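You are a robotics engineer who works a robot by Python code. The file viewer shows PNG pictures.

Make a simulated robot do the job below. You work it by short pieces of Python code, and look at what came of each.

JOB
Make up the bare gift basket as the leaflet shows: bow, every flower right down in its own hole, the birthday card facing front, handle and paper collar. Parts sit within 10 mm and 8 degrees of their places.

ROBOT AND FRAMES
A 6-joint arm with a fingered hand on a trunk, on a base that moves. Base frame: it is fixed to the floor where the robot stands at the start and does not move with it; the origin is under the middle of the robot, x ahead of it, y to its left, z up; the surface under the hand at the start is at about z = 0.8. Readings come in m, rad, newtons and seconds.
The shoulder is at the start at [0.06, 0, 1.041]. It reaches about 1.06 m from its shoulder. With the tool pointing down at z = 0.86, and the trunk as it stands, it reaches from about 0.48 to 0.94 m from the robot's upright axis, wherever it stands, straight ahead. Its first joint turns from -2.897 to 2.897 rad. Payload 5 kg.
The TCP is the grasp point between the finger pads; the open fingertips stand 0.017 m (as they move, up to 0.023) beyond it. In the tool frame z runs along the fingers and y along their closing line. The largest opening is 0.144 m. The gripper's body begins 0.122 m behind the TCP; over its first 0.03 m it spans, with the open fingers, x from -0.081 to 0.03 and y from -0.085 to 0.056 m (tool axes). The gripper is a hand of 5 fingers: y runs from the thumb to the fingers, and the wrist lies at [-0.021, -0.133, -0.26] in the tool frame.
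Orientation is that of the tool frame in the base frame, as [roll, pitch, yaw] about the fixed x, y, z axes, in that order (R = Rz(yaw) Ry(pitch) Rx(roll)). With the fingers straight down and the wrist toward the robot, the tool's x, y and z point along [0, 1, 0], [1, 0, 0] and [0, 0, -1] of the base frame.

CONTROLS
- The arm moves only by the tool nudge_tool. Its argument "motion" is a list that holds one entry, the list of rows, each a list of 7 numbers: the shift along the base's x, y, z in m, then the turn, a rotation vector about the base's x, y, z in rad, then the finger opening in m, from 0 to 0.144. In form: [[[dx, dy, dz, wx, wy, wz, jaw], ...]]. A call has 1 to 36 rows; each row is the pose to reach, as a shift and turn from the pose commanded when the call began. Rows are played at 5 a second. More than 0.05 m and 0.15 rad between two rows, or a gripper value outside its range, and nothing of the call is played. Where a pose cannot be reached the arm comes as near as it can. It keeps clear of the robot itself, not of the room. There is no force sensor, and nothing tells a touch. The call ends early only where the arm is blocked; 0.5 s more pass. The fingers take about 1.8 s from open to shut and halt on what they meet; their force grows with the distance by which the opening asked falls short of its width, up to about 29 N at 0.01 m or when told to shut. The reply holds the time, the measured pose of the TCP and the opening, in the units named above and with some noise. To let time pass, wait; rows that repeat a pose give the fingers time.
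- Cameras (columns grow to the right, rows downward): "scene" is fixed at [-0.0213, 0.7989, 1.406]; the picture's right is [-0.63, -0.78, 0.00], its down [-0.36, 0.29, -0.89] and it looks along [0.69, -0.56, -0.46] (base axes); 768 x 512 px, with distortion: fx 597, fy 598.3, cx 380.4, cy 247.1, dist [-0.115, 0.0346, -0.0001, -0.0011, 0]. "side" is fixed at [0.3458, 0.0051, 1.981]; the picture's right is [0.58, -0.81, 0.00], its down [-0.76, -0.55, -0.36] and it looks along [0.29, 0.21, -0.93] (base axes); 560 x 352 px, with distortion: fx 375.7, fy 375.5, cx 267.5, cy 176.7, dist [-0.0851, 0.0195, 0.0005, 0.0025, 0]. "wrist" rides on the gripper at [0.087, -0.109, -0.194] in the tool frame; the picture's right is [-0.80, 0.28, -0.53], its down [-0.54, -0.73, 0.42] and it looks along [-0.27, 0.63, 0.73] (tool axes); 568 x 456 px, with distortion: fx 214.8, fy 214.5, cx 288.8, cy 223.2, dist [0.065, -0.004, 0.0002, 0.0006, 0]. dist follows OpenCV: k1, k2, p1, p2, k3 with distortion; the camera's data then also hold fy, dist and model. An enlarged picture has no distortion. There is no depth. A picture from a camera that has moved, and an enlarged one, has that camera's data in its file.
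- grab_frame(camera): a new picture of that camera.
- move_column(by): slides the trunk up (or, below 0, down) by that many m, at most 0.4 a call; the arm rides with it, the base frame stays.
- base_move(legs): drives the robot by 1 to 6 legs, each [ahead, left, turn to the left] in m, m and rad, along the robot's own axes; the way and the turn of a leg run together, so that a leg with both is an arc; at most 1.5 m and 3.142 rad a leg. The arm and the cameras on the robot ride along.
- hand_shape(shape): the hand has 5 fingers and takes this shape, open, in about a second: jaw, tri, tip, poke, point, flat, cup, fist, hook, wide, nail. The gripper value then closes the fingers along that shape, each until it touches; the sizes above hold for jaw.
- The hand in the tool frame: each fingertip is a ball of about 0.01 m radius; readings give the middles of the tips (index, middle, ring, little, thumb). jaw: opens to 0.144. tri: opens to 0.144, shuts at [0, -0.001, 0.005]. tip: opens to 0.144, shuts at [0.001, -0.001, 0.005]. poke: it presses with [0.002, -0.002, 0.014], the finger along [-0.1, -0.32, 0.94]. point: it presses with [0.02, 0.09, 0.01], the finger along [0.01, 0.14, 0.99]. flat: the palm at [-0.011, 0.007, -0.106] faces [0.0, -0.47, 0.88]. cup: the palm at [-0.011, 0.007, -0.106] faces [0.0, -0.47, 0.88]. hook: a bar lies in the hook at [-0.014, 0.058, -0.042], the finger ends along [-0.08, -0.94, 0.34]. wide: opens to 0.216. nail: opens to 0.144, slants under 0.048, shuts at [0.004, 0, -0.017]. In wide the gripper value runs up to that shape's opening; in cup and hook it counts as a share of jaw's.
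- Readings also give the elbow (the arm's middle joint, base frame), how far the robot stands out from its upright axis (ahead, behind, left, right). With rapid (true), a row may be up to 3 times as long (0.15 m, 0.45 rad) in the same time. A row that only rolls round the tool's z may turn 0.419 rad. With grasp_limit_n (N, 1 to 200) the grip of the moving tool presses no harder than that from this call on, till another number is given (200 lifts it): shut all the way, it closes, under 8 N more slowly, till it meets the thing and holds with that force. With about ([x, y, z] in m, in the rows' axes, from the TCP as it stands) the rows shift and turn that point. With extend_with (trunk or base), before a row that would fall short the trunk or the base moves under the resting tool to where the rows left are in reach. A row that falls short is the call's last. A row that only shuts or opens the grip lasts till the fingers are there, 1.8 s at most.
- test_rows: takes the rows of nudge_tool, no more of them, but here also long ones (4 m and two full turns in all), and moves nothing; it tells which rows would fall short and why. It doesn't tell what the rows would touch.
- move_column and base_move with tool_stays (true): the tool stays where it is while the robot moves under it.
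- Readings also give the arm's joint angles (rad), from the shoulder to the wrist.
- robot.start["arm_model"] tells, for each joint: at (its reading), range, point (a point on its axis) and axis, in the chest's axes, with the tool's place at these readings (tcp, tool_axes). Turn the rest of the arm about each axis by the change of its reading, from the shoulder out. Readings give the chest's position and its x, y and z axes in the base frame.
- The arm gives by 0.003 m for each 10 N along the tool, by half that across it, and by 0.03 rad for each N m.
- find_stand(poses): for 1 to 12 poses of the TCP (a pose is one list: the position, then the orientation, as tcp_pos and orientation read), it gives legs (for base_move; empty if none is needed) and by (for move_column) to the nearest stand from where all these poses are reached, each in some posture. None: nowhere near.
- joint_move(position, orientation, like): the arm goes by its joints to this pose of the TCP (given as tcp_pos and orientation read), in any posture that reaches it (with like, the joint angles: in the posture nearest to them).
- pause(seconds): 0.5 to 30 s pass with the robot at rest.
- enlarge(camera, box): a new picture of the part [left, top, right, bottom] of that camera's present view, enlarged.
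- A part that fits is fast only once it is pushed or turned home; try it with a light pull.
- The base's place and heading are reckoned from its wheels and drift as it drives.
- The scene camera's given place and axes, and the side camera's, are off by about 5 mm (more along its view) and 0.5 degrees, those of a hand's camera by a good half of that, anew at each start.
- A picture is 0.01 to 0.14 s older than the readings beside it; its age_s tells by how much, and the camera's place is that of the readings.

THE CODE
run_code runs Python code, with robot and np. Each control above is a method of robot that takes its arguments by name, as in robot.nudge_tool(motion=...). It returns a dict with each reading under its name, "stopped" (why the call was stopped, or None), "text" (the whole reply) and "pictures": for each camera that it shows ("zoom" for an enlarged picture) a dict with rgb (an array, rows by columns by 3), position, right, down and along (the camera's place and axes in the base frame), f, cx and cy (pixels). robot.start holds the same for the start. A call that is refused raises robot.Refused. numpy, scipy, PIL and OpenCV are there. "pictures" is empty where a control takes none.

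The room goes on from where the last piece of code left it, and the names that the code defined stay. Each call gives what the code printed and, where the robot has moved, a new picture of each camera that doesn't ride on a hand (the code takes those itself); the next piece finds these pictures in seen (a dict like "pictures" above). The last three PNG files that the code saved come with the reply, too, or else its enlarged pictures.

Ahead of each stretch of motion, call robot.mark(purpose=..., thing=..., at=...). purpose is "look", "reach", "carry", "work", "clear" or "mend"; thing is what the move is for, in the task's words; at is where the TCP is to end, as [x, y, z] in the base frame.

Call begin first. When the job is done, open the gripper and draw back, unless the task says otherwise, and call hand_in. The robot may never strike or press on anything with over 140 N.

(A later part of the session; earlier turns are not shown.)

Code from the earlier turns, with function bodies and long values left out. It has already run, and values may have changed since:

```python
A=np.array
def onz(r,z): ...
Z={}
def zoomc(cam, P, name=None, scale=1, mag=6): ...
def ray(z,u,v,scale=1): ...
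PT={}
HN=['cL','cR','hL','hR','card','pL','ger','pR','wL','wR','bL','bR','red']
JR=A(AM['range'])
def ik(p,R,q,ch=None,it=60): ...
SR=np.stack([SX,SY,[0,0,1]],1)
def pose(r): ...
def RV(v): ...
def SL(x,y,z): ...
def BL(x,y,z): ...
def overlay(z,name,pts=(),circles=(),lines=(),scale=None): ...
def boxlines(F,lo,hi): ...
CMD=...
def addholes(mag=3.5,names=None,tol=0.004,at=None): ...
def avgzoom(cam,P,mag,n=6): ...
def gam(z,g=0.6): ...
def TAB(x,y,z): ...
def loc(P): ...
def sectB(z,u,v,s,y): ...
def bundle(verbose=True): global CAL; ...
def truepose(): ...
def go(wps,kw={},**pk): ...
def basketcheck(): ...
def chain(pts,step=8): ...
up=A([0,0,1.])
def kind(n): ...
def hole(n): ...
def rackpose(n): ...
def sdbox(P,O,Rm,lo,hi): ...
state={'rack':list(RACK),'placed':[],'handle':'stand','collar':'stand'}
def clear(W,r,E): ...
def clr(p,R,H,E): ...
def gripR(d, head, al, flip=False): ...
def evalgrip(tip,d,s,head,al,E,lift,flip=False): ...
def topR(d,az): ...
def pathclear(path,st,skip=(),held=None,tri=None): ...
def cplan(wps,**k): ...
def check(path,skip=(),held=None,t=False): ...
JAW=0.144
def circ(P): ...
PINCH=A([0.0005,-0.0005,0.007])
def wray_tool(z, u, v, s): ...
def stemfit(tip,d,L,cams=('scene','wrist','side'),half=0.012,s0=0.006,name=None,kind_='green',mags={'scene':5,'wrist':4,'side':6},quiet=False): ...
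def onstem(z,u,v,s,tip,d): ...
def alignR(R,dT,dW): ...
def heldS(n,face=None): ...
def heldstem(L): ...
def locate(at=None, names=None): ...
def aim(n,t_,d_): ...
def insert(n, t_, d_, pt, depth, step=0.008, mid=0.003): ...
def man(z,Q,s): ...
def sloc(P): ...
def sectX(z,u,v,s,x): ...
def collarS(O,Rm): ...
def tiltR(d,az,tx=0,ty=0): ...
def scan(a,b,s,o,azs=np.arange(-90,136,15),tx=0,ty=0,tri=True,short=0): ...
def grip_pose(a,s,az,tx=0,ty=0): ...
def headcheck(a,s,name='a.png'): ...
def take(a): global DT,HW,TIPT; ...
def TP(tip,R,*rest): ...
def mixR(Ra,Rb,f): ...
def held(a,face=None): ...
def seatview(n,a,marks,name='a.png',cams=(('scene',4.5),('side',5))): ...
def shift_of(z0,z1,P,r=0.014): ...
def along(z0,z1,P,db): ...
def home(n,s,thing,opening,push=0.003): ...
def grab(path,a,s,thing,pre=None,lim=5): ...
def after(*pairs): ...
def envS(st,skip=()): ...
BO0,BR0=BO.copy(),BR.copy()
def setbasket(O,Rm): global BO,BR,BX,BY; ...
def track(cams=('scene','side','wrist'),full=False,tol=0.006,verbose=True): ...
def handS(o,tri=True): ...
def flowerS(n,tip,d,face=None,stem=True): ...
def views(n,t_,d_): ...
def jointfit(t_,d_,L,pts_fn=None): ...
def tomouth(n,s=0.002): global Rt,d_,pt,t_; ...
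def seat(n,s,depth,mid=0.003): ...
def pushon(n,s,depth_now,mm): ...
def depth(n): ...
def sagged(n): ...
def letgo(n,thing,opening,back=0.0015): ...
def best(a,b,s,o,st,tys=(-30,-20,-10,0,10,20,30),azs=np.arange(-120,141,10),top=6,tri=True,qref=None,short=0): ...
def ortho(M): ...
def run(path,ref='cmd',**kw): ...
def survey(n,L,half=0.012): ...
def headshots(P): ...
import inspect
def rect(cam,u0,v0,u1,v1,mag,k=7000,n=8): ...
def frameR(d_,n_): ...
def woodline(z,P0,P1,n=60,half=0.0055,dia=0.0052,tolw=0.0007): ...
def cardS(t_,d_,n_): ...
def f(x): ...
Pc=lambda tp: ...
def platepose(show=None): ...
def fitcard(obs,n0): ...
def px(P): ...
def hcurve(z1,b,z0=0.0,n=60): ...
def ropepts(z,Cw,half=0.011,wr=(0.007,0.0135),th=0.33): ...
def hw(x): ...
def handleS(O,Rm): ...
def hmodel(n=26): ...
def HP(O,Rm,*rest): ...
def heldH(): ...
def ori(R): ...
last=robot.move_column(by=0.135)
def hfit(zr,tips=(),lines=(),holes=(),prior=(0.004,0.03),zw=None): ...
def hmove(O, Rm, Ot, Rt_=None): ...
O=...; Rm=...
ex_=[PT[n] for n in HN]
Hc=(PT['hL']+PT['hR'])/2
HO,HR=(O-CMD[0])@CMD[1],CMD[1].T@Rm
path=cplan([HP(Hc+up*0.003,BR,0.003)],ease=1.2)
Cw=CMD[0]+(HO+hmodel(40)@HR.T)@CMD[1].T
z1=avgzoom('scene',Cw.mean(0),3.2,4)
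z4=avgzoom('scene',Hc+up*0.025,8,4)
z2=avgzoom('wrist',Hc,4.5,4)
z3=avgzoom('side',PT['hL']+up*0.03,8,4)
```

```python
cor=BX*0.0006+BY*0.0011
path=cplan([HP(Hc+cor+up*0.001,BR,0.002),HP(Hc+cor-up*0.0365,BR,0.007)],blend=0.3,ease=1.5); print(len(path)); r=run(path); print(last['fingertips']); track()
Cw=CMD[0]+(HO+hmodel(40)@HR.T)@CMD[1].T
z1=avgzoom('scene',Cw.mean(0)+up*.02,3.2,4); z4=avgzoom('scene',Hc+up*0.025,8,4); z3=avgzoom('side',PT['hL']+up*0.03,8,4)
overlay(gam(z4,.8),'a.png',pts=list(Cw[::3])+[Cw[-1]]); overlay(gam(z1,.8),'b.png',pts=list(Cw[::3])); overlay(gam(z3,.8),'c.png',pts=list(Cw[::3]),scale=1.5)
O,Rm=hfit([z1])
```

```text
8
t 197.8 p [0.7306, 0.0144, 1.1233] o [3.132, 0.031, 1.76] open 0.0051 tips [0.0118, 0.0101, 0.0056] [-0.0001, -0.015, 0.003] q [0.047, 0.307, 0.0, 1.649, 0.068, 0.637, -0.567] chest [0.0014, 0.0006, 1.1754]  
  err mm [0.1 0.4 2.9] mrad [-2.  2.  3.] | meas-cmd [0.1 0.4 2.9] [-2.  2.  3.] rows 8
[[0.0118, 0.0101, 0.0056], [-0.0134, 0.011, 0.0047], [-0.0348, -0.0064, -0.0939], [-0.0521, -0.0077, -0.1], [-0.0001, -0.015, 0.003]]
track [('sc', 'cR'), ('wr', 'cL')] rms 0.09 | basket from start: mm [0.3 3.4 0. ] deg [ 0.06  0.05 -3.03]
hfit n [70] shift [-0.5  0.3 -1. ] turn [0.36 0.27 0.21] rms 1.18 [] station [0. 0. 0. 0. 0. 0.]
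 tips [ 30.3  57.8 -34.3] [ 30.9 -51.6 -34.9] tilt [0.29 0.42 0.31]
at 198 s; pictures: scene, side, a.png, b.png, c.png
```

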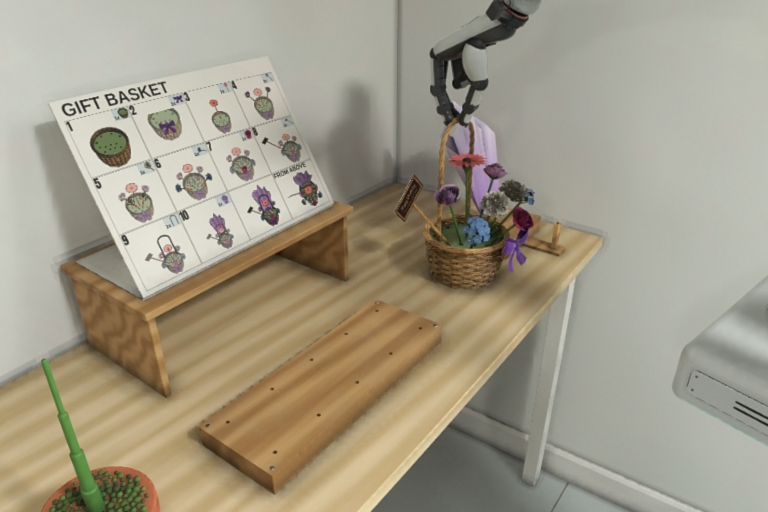

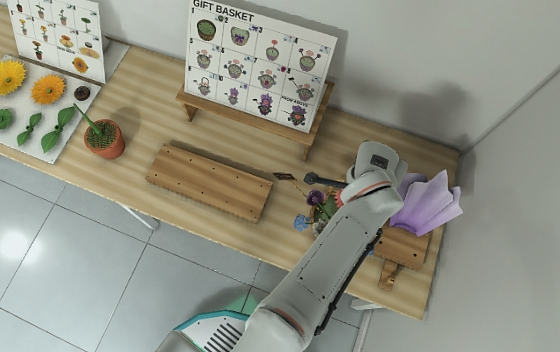

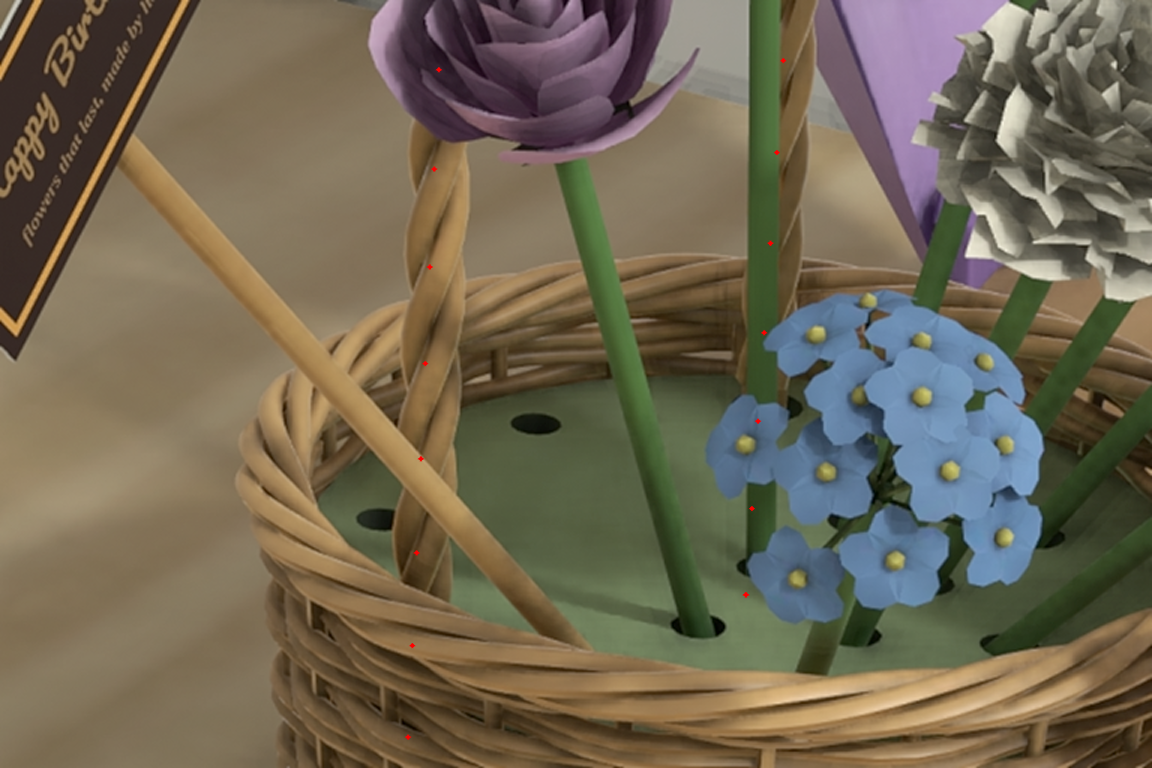

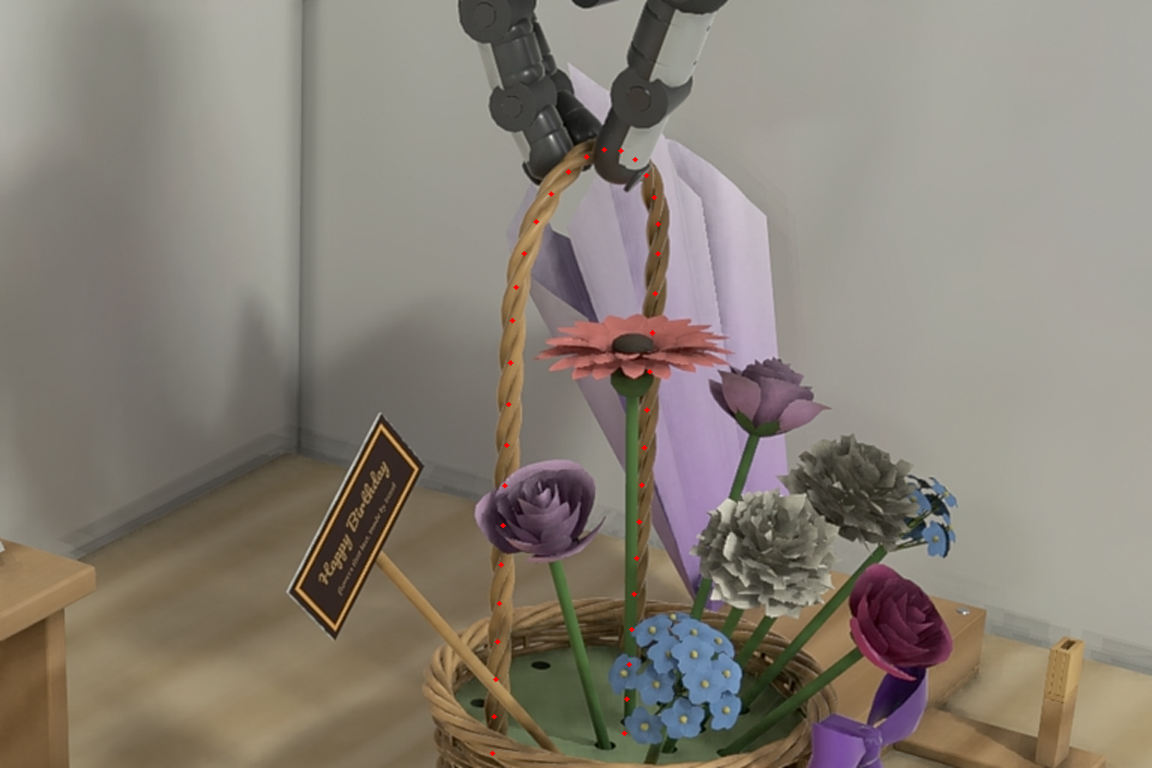

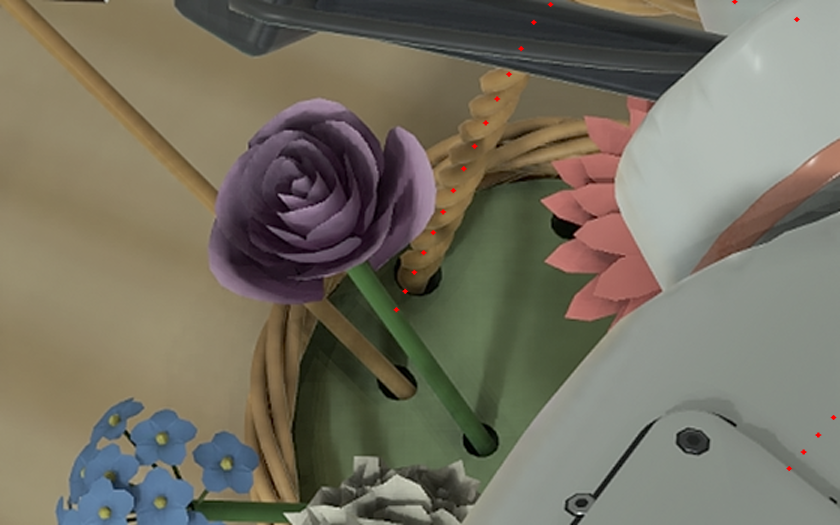

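```python
print('apex local',loc(O+Rm[:,2]*.2753),'tcp',loc(A(last['tcp_pos'])))
z=avgzoom('side',SL(120,0,150),3.2,4); Z['si_col']=z; S_=collarS(SL(64,0,0),SR); overlay(gam(z,.9),'a.png',pts=S_[::2,:3],scale=2.2)
z=avgzoom('wrist',SL(120,0,150),2,4); Z['w_col']=z; overlay(gam(z,.9),'b.png',pts=S_[::2,:3],scale=2)
z=robot.grab_frame(camera='side')['pictures']['side']; z['cam']='side'
z=zoomc('side',A([0.35,-0.1,0.4]),mag=1.6); overlay(gam(z,.8),'c.png',pts=[A([.319*np.cos(t),.319*np.sin(t),0.25]) for t in np.linspace(-2,2,30)]+[SL(-172,y,-34) for y in range(-130,600,30)],scale=2)
```

```text
apex local [ 32.6   1.7 240.7] tcp [ 34.4   3.3 247.9]
at 198 s; pictures: a.png, b.png, c.png
```

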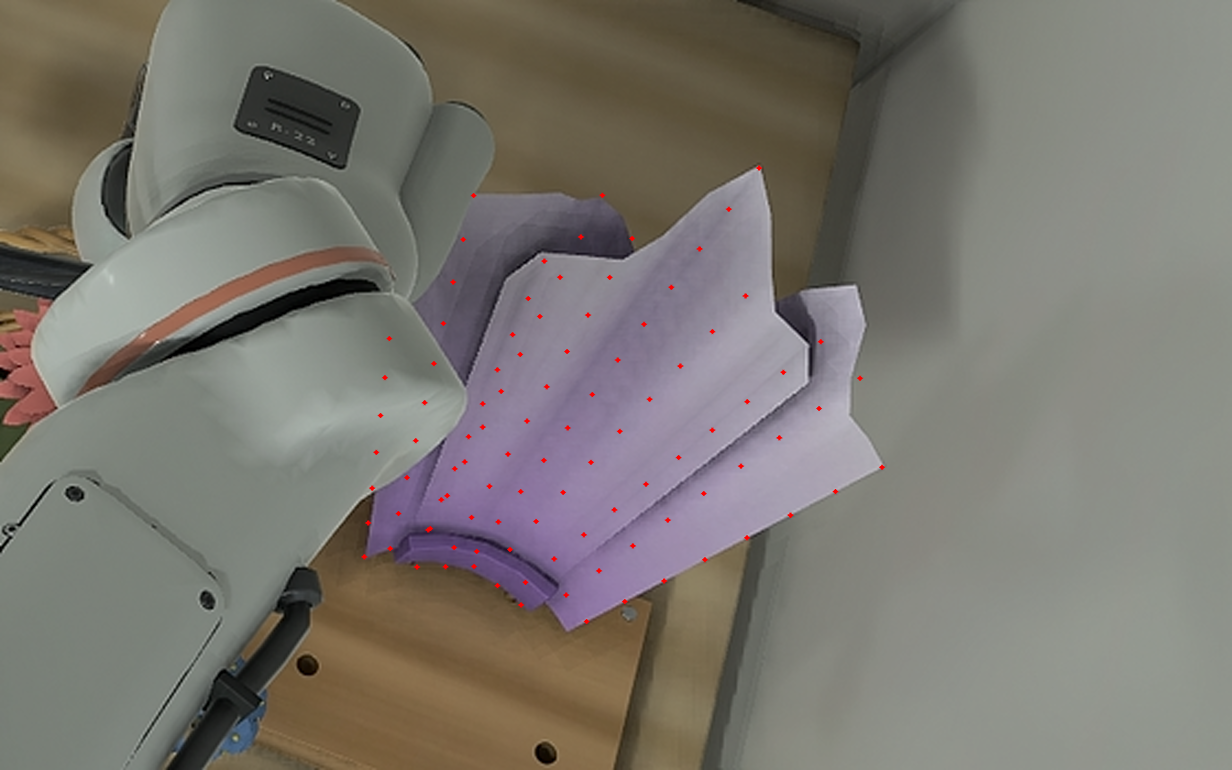

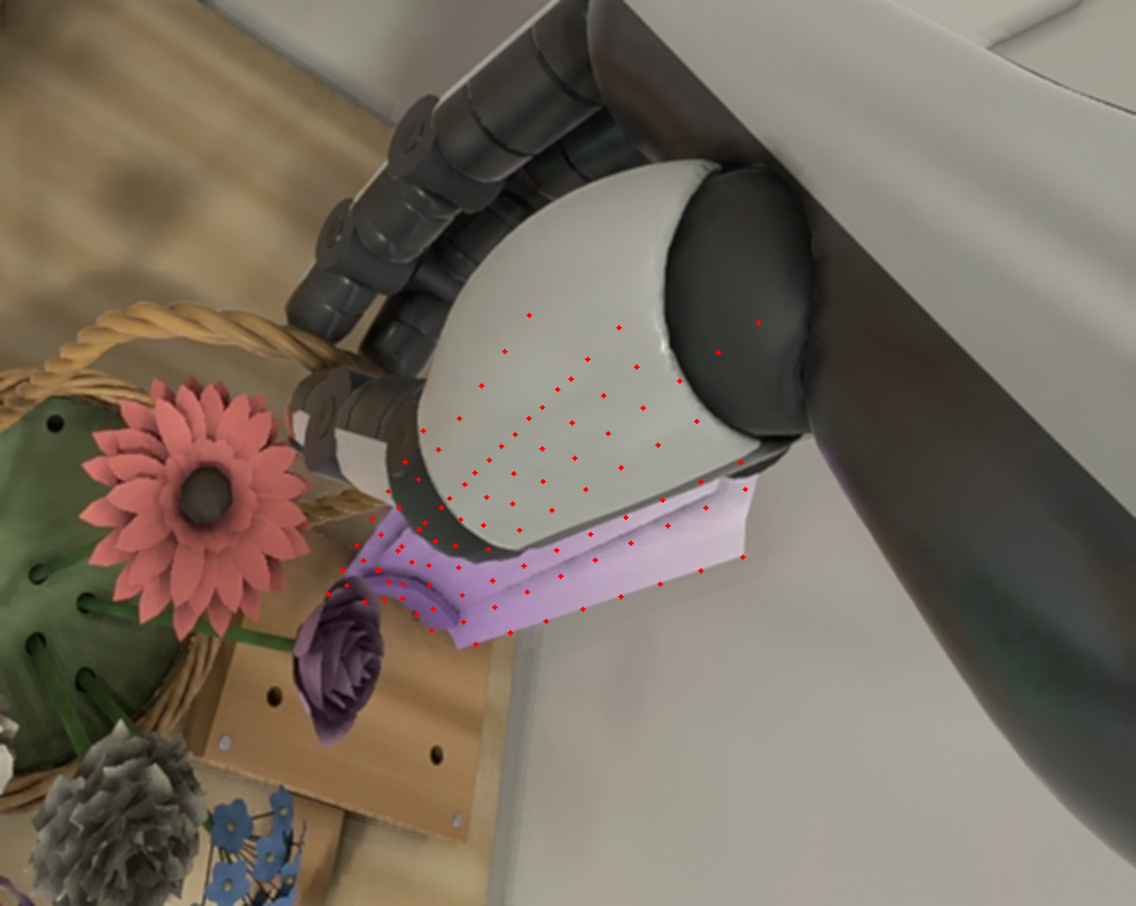

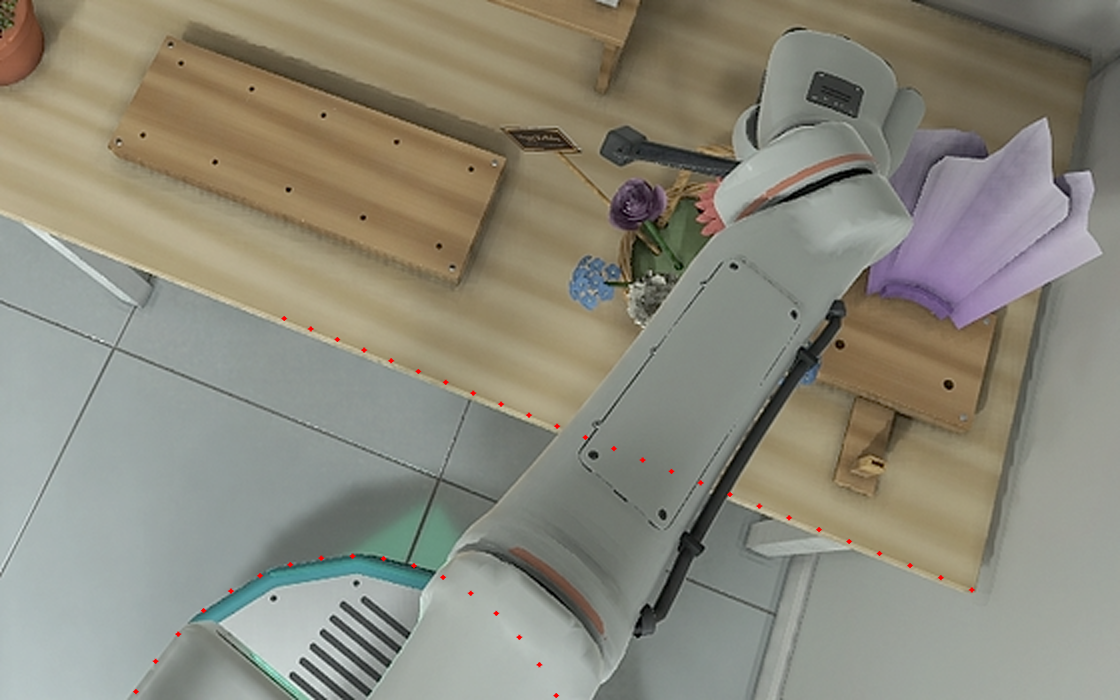

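```python
print([(k,sloc(PT[k])) for k in ('shL','shR','sFL','sFR','sBL','sBR')])
def cgrip(O,Rm,P=A([.079,0,.195]),lean=21.5):
    dp=Rm@A([np.sin(np.radians(lean)),0,np.cos(np.radians(lean))]); y=np.cross(Rm[:,1],dp); R=np.stack([np.cross(y,-dp),y,-dp],1); return O+Rm@P-R@PINCH,R,dp
p,R,dp=cgrip(SL(64,0,0),SR)
poses=[(p+dp*0.10,R),(p,R),(p+up*0.125,R)]
Rup=BR@RV([0,-0.047,0])
poses+=[cgrip(BL(85,-100,75),Rup)[:2],cgrip(BL(70,0,75),Rup)[:2],cgrip(BL(60,0,-5),Rup)[:2]]
for dx,dy in [(0.16,0),(0.2,0),(0.2,-0.06),(0.24,-0.04),(0.28,-0.05)]:
    ch=np.eye(4); ch[:3,3]=[dx,dy,1.1754]; q=A([.3,.5,0,1.0,.2,1.4,-1.]); print(dx,dy)
    for p_,R_ in poses:
        q,e=ik(p_,R_,q,ch); print('   ',q.round(2),round(e,3))
print(JR)
```

```text
[('shL', array([ 0. , 54.5,  0. ])), ('shR', array([ -0. , -54.5,  -0. ])), ('sFL', array([-25.8,  75.6,   0.1])), ('sFR', array([-25.8, -76.1,   0.1])), ('sBL', array([76.2, 75.9,  0.1])), ('sBR', array([ 76.2, -75.9,   0.1]))]
0.16 0
    [ 0.26  0.84  0.    0.73 -0.33  1.59 -1.  ] 0.0
    [ 0.28  0.74  0.    1.14 -0.18  1.22 -0.94] 0.0
    [ 0.28  0.7   0.    0.89 -0.32  1.57 -1.03] 0.0
    [ 0.14  0.53  0.    1.18 -0.26  1.35 -0.78] 0.0
    [-0.01  0.39  0.    1.38 -0.27  1.25 -0.59] 0.0
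    [-0.    0.41  0.    1.55 -0.18  1.02 -0.54] 0.0
0.2 0
    [ 0.27  0.67  0.    1.02 -0.27  1.44 -0.98] 0.0
    [ 0.3   0.61  0.    1.34 -0.13  1.13 -0.95] 0.0
    [ 0.3   0.55  0.    1.13 -0.27  1.46 -1.02] 0.0
    [ 0.15  0.4   0.    1.36 -0.22  1.28 -0.78] 0.0
    [-0.01  0.27  0.    1.54 -0.25  1.2  -0.58] 0.0
    [-0.    0.3   0.    1.7  -0.16  0.97 -0.53] 0.0
0.2 -0.06
    [ 0.18  0.62  0.    1.1  -0.27  1.39 -0.87] 0.0
    [ 0.21  0.57  0.    1.41 -0.14  1.08 -0.84] 0.0
    [ 0.21  0.5   0.    1.21 -0.27  1.41 -0.9 ] 0.0
    [ 0.05  0.38  0.    1.39 -0.25  1.25 -0.66] 0.0
    [-0.12  0.29  0.    1.53 -0.29  1.19 -0.45] 0.0
    [-0.12  0.31  0.    1.69 -0.21  0.96 -0.39] 0.0
0.24 -0.04
    [ 0.23  0.5   0.    1.28 -0.23  1.32 -0.9 ] 0.0
    [ 0.26  0.48  0.    1.56 -0.1   1.03 -0.88] 0.0
    [ 0.26  0.39  0.    1.37 -0.24  1.36 -0.94] 0.0
    [ 0.09  0.27  0.    1.54 -0.22  1.21 -0.69] 0.0
    [-0.09  0.17  0.    1.68 -0.26  1.15 -0.47] 0.0
    [-0.09  0.2   0.    1.84 -0.18  0.92 -0.42] 0.0
0.28 -0.05
    [ 0.23  0.38  0.    1.46 -0.2   1.25 -0.89] 0.0
    [ 0.26  0.37  0.    1.72 -0.08  0.97 -0.88] 0.0
    [ 0.26  0.27  0.    1.53 -0.22  1.3  -0.93] 0.0
    [ 0.08  0.16  0.    1.69 -0.21  1.17 -0.67] 0.0
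    [-0.12  0.06  0.    1.81 -0.26  1.13 -0.43] 0.0
    [-0.12  0.1   0.    1.96 -0.18  0.89 -0.37] 0.0
[[-2.8623  2.8623]
 [-1.4661  2.0595]
 [ 0.      0.    ]
 [ 0.0349  2.5656]
 [-2.8623  2.8623]
 [-2.8623  2.8623]
 [-3.002   3.002 ]]
at 198 s; pictures: none, as the robot has not moved
```

```python
zsn=robot.grab_frame(camera='scene')['pictures']['scene']; zsn['cam']='scene'
zl=zoomc('scene',A([0.62,-0.28,0.1]),mag=3); overlay(gam(zl,.8),'a.png',pts=[A([0.19+.319*np.cos(t),.319*np.sin(t),0.0]) for t in np.linspace(-2,2,40)])
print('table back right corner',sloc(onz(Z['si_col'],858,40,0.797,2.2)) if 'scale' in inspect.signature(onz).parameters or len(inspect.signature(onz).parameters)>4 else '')
pC,RC,dp=cgrip(SL(64,0,0),SR); pre=pC+dp*0.125+up*0.015; print(pre,sloc(pre))
H=handS(0.06); Wd=A([sloc(x) for x in pre+H[:,:3]@RC.T]); print('hand X max',(Wd[:,0]+H[:,3]*1000).max(),'z min',(Wd[:,2]-H[:,3]*1000).min(),'Y min',(Wd[:,1]-H[:,3]*1000).min())
```

```text
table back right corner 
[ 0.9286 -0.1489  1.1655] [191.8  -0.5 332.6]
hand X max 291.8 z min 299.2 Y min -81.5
at 198 s; pictures: a.png
```

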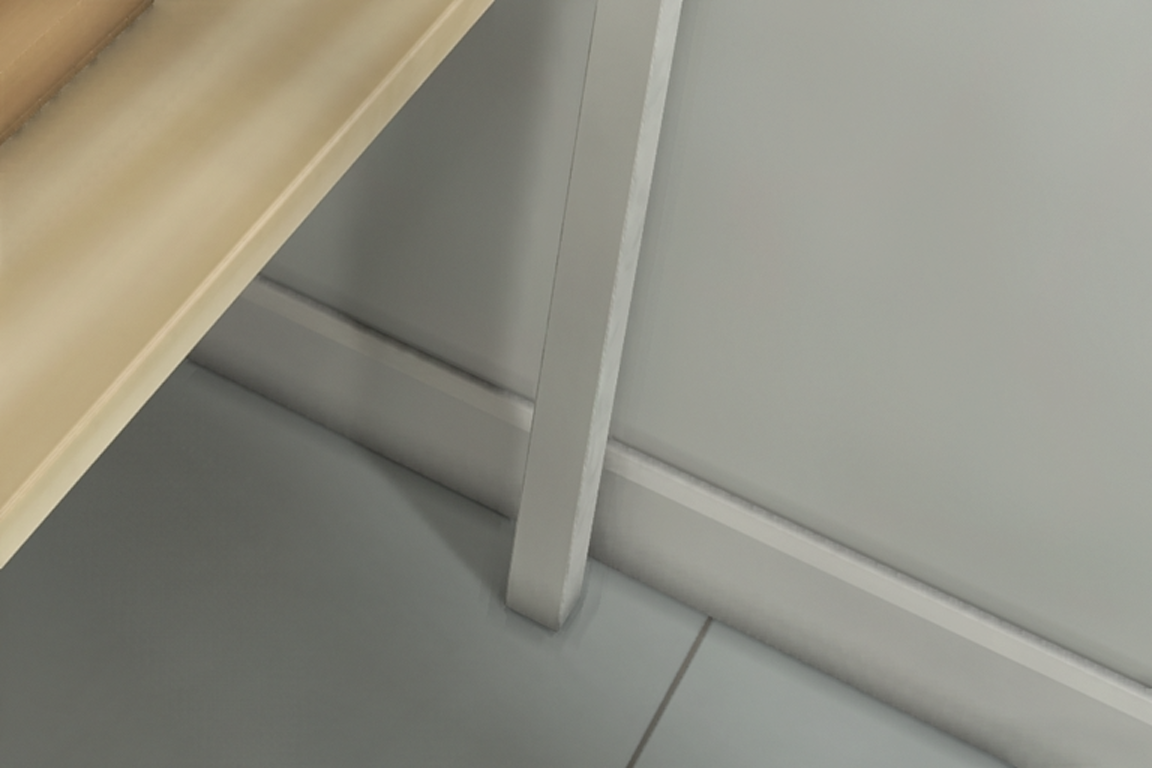

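```python
print('leg',onz(ray(zl,556,630,1.5),0.0),onz(ray(zl,507,607,1.5),0.0),'skirting',sloc(onz(ray(zl,710,619,1.5),0.0)))
print('corner',sloc(onz(ray(Z['si_col'],858,40,2.2),0.797)))
state['handle']='basket'
def handleS(O,Rm):
    Cw=hcurve(.1867,.054,-0.0,n=26); return np.c_[O+Cw@Rm.T,np.full(len(Cw),.0053)]
DB=A([0.19,0,0]); p0,R0=CMD[0].copy(),CMD[1].copy()
JAW0=JAW; JAW=0.04
path=cplan([(p0+up*0.045,R0,0.042,0.018),(pre-DB,RC,0.06,0.03)]); JAW=JAW0
check(path,t=True); E=envS(state)
print([int(1000*clr(pre-DB*s,RC,handS(0.06),E)) for s in np.linspace(1,0,11)])
```

```text
leg [ 0.6305 -0.2954 -0.    ] [ 0.6639 -0.2847  0.    ] skirting [-215.2 -137.2 -832.8]
corner [ 425.2 -131.8  -35.8]
rows 10 clear [11, 13, 20, 32, 34, 37, 47, 64, 81, 92]
ik err 0.0000 max dq [0.04 0.1  0.   0.16 0.08 0.17 0.08] end [ 0.26  0.75  0.    0.8  -0.35  1.62 -1.02] min|q5| 0.64
every row is in reach
[95, 82, 68, 54, 44, 37, 34, 32, 36, 45, 58]
at 198 s; pictures: scene, side
```

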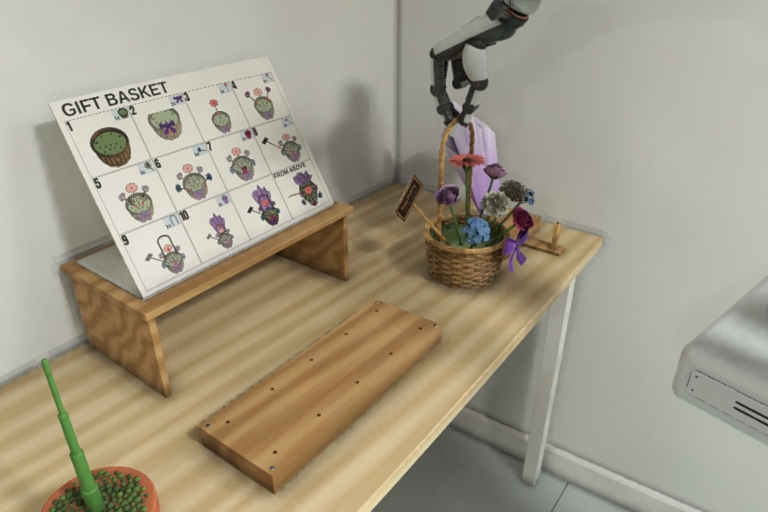

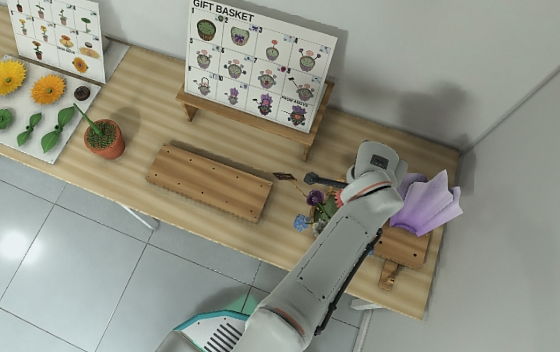

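```python
robot.mark(purpose='clear',thing='handle',at=(p0+up*0.045).tolist())
run([(CMD[0],CMD[1],0.04)])
z1=avgzoom('scene',BL(32,0,140),3.2,4); Cw=BL(32.3,0,-34.6)+hmodel(40)@BR.T; overlay(gam(z1,.8),'a.png',pts=Cw[::3]); track()
```

```text
t 199.5 p [0.7307, 0.0145, 1.1228] o [3.132, 0.031, 1.76] open 0.0408 tips [0.0117, 0.0302, 0.0063] [-0.0009, -0.0314, 0.0037] q [0.047, 0.307, 0.0, 1.651, 0.07, 0.637, -0.567] chest [0.0015, 0.0006, 1.1754]  
  err mm [0.2 0.5 2.4] mrad [-2.  2.  3.] | meas-cmd [0.2 0.5 2.4] [-2.  2.  3.] rows 1
track [('sc', 'cR'), ('wr', 'cL')] rms 0.10 | basket from start: mm [0.3 3.2 0. ] deg [ 0.06  0.05 -2.98]
at 199 s; pictures: scene, side, a.png
```

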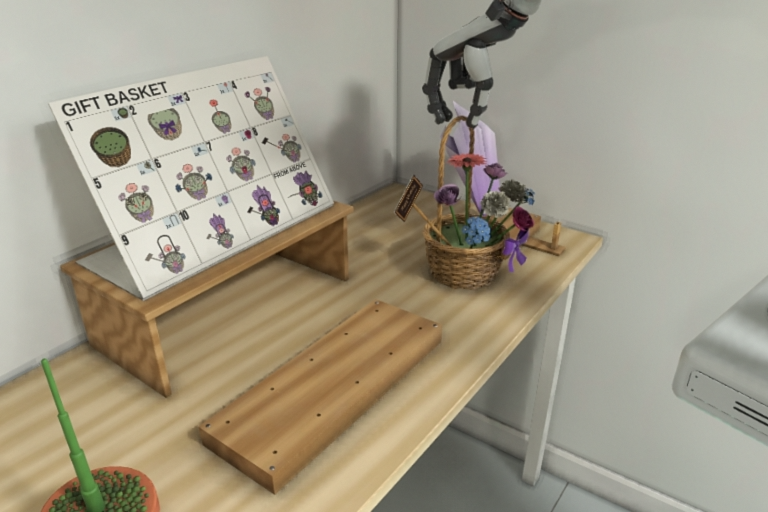

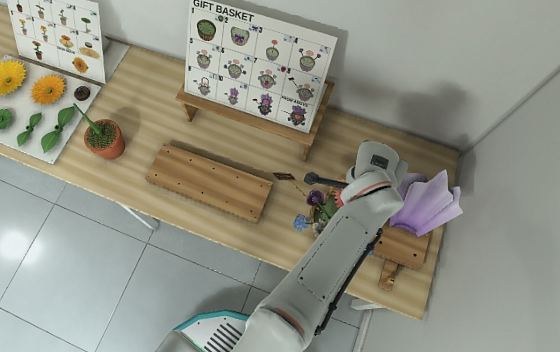

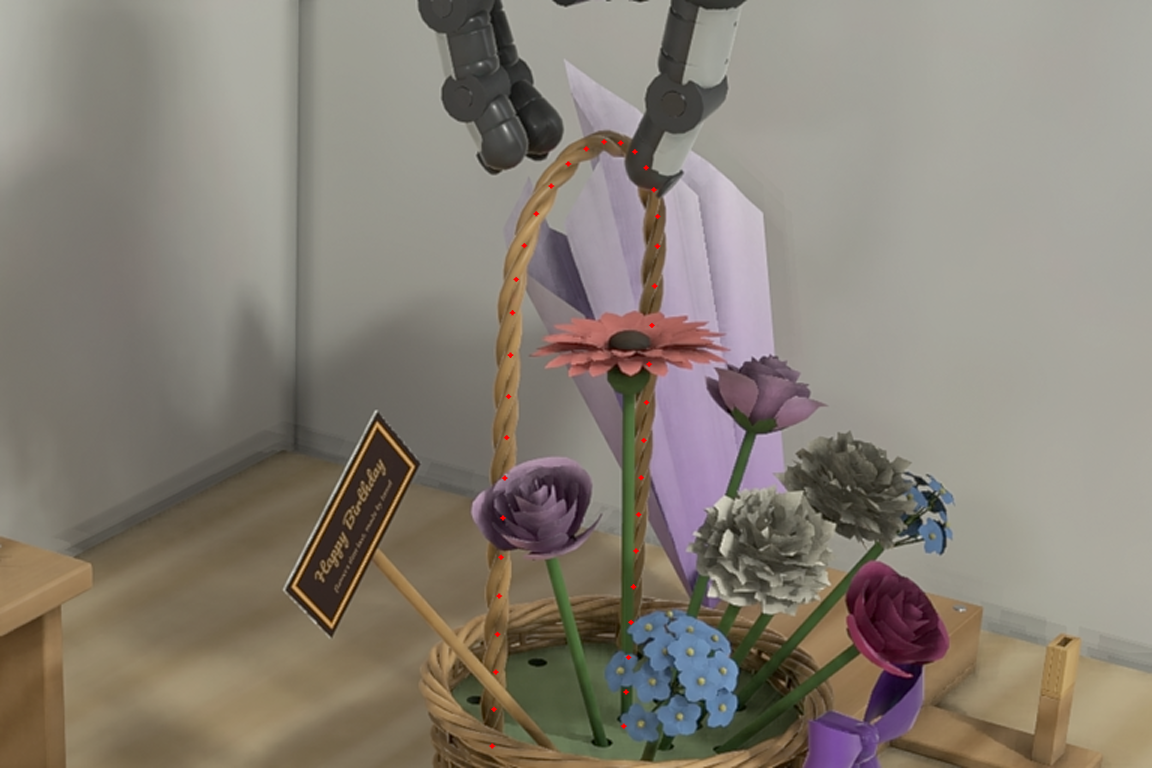

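```python
robot.mark(purpose='reach',thing='paper collar',at=pC.tolist())
path=cplan([(p0+up*0.045,R0,0.042,0.018),(pre-DB,RC,0.06,0.03)]); r=run(path)
setbasket(BO0+BR0@A([0.0004,0.0035,0]),RV(BR0@np.radians([0.06,0.05,-3.13]))@BR0)
zA=avgzoom('scene',A(last['tcp_pos']),6,3); Z['preA']=(zA,last)
z=avgzoom('wrist',SL(60,0,80),2.2,4); Z['w_col2']=z; overlay(gam(z,.9),'a.png',pts=[PT[k] for k in ('shL','shR','sFL','sFR','sBL','sBR')]+[SL(170,0,258),SL(110,-101,170),SL(149,85,201)],scale=2)
z=avgzoom('scene',SL(120,0,170),6,4); Z['sc_col']=z; overlay(gam(z,.9),'b.png',pts=[SL(170,0,258),SL(110,-101,170),SL(149,85,201)],scale=1.6)
```

```text
t 202.6 p [0.7404, -0.1481, 1.1654] o [-2.763, 0.0, 1.83] open 0.0593 tips [0.0121, 0.0398, 0.0059] [-0.0001, -0.0408, 0.0035] q [0.262, 0.749, 0.0, 0.792, -0.353, 1.632, -1.021] chest [0.002, 0.0001, 1.1754]  
  err mm [ 1.8  0.8 -0.1] mrad [-1.  3.  2.] | meas-cmd [ 1.8  0.8 -0.1] [-1.  3.  2.] rows 10
at 203 s; pictures: scene, side, a.png, b.png
```

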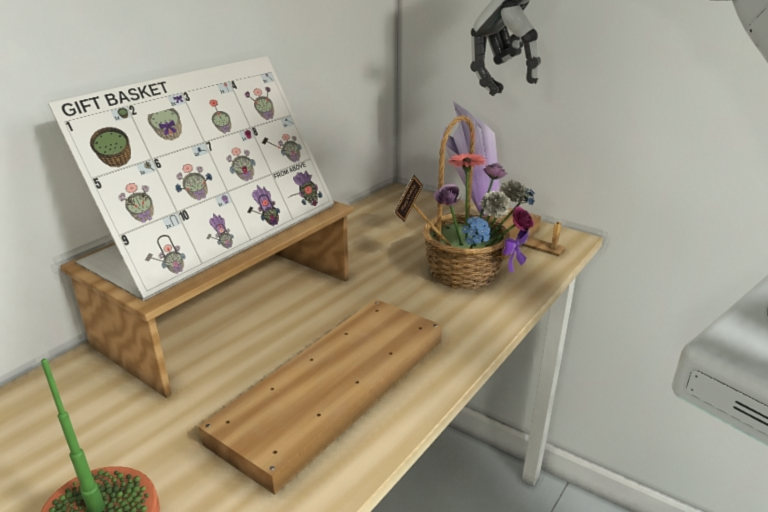

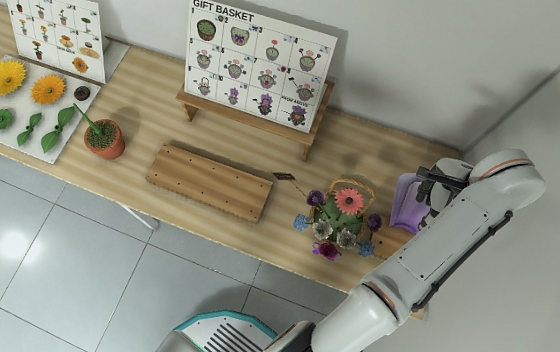

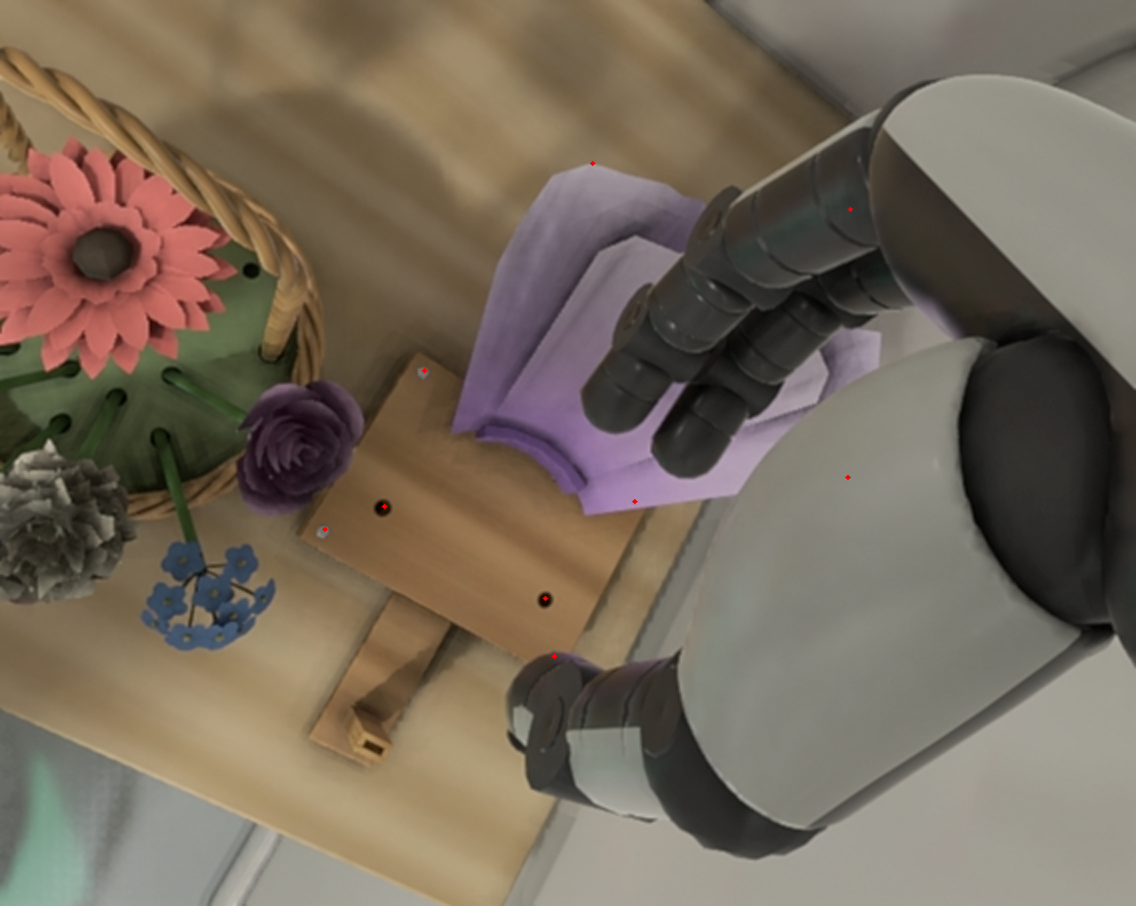

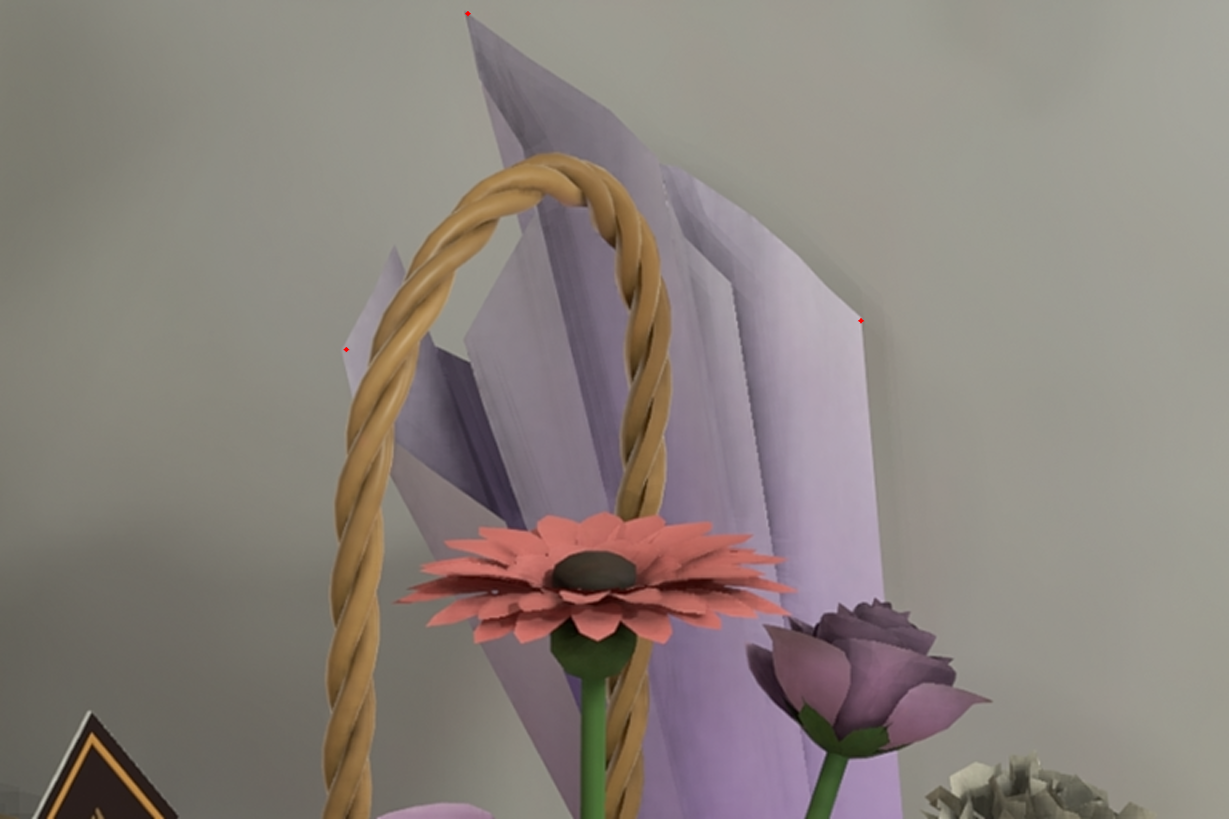

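```python
lastA=last
last=robot.base_move(legs=[[0.19,0,0]]); print(last['text'])
z=avgzoom('wrist',SL(60,0,80),2.2,4); Z['w_col3']=z; overlay(gam(z,.9),'a.png',pts=[PT[k] for k in ('shL','shR','sFL','sFR','sBL','sBR','cR','red','pR')]+[SL(170,0,258),SL(110,-101,170),SL(149,85,201)],scale=2)
p,R=pose(last); F=[p+R@A(f) for f in last['fingertips']]
z=avgzoom('scene',p-up*0.03,6,4); Z['sc_col3']=z; overlay(gam(z,.9),'b.png',pts=[SL(170,0,258)],circles=[(F[i]+R[:,2]*.002,.01) for i in(0,1,4)],scale=1.5)
p,R=pose(lastA); F=[p+R@A(f) for f in lastA['fingertips']]; overlay(gam(zA,.9),'c.png',circles=[(F[i]+R[:,2]*.002,.01) for i in(0,1,4)],scale=1.5)
```

```text
clock: 204.5
tcp_pos: [0.9295, -0.1474, 1.1659]
orientation: [-2.763, 0.0, 1.831]
opening: 0.0594
shape: tri
fingertips: [[0.0121, 0.0398, 0.0059], [-0.012, 0.04, 0.0042], [-0.0353, -0.01, -0.0794], [-0.0523, -0.0119, -0.0879], [-0.0001, -0.0408, 0.0035]]
joint angles: [0.264, 0.747, 0.0, 0.798, -0.353, 1.63, -1.021]
elbow: [0.5094, -0.0706, 1.4093]
trunk travel left (down, up): [-0.584, 0.006]
robot x, y, heading: [0.1897, -0.0013, 0.005]
stands out: [0.845, 0.319, 0.319, 0.319]
chest position: [0.1914, -0.0009, 1.1747]
chest axes: [[1.0, 0.0023, -0.0018], [-0.0023, 1.0, 0.0001], [0.0018, -0.0001, 1.0]]
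at 205 s; pictures: scene, side, a.png, b.png, c.png
```

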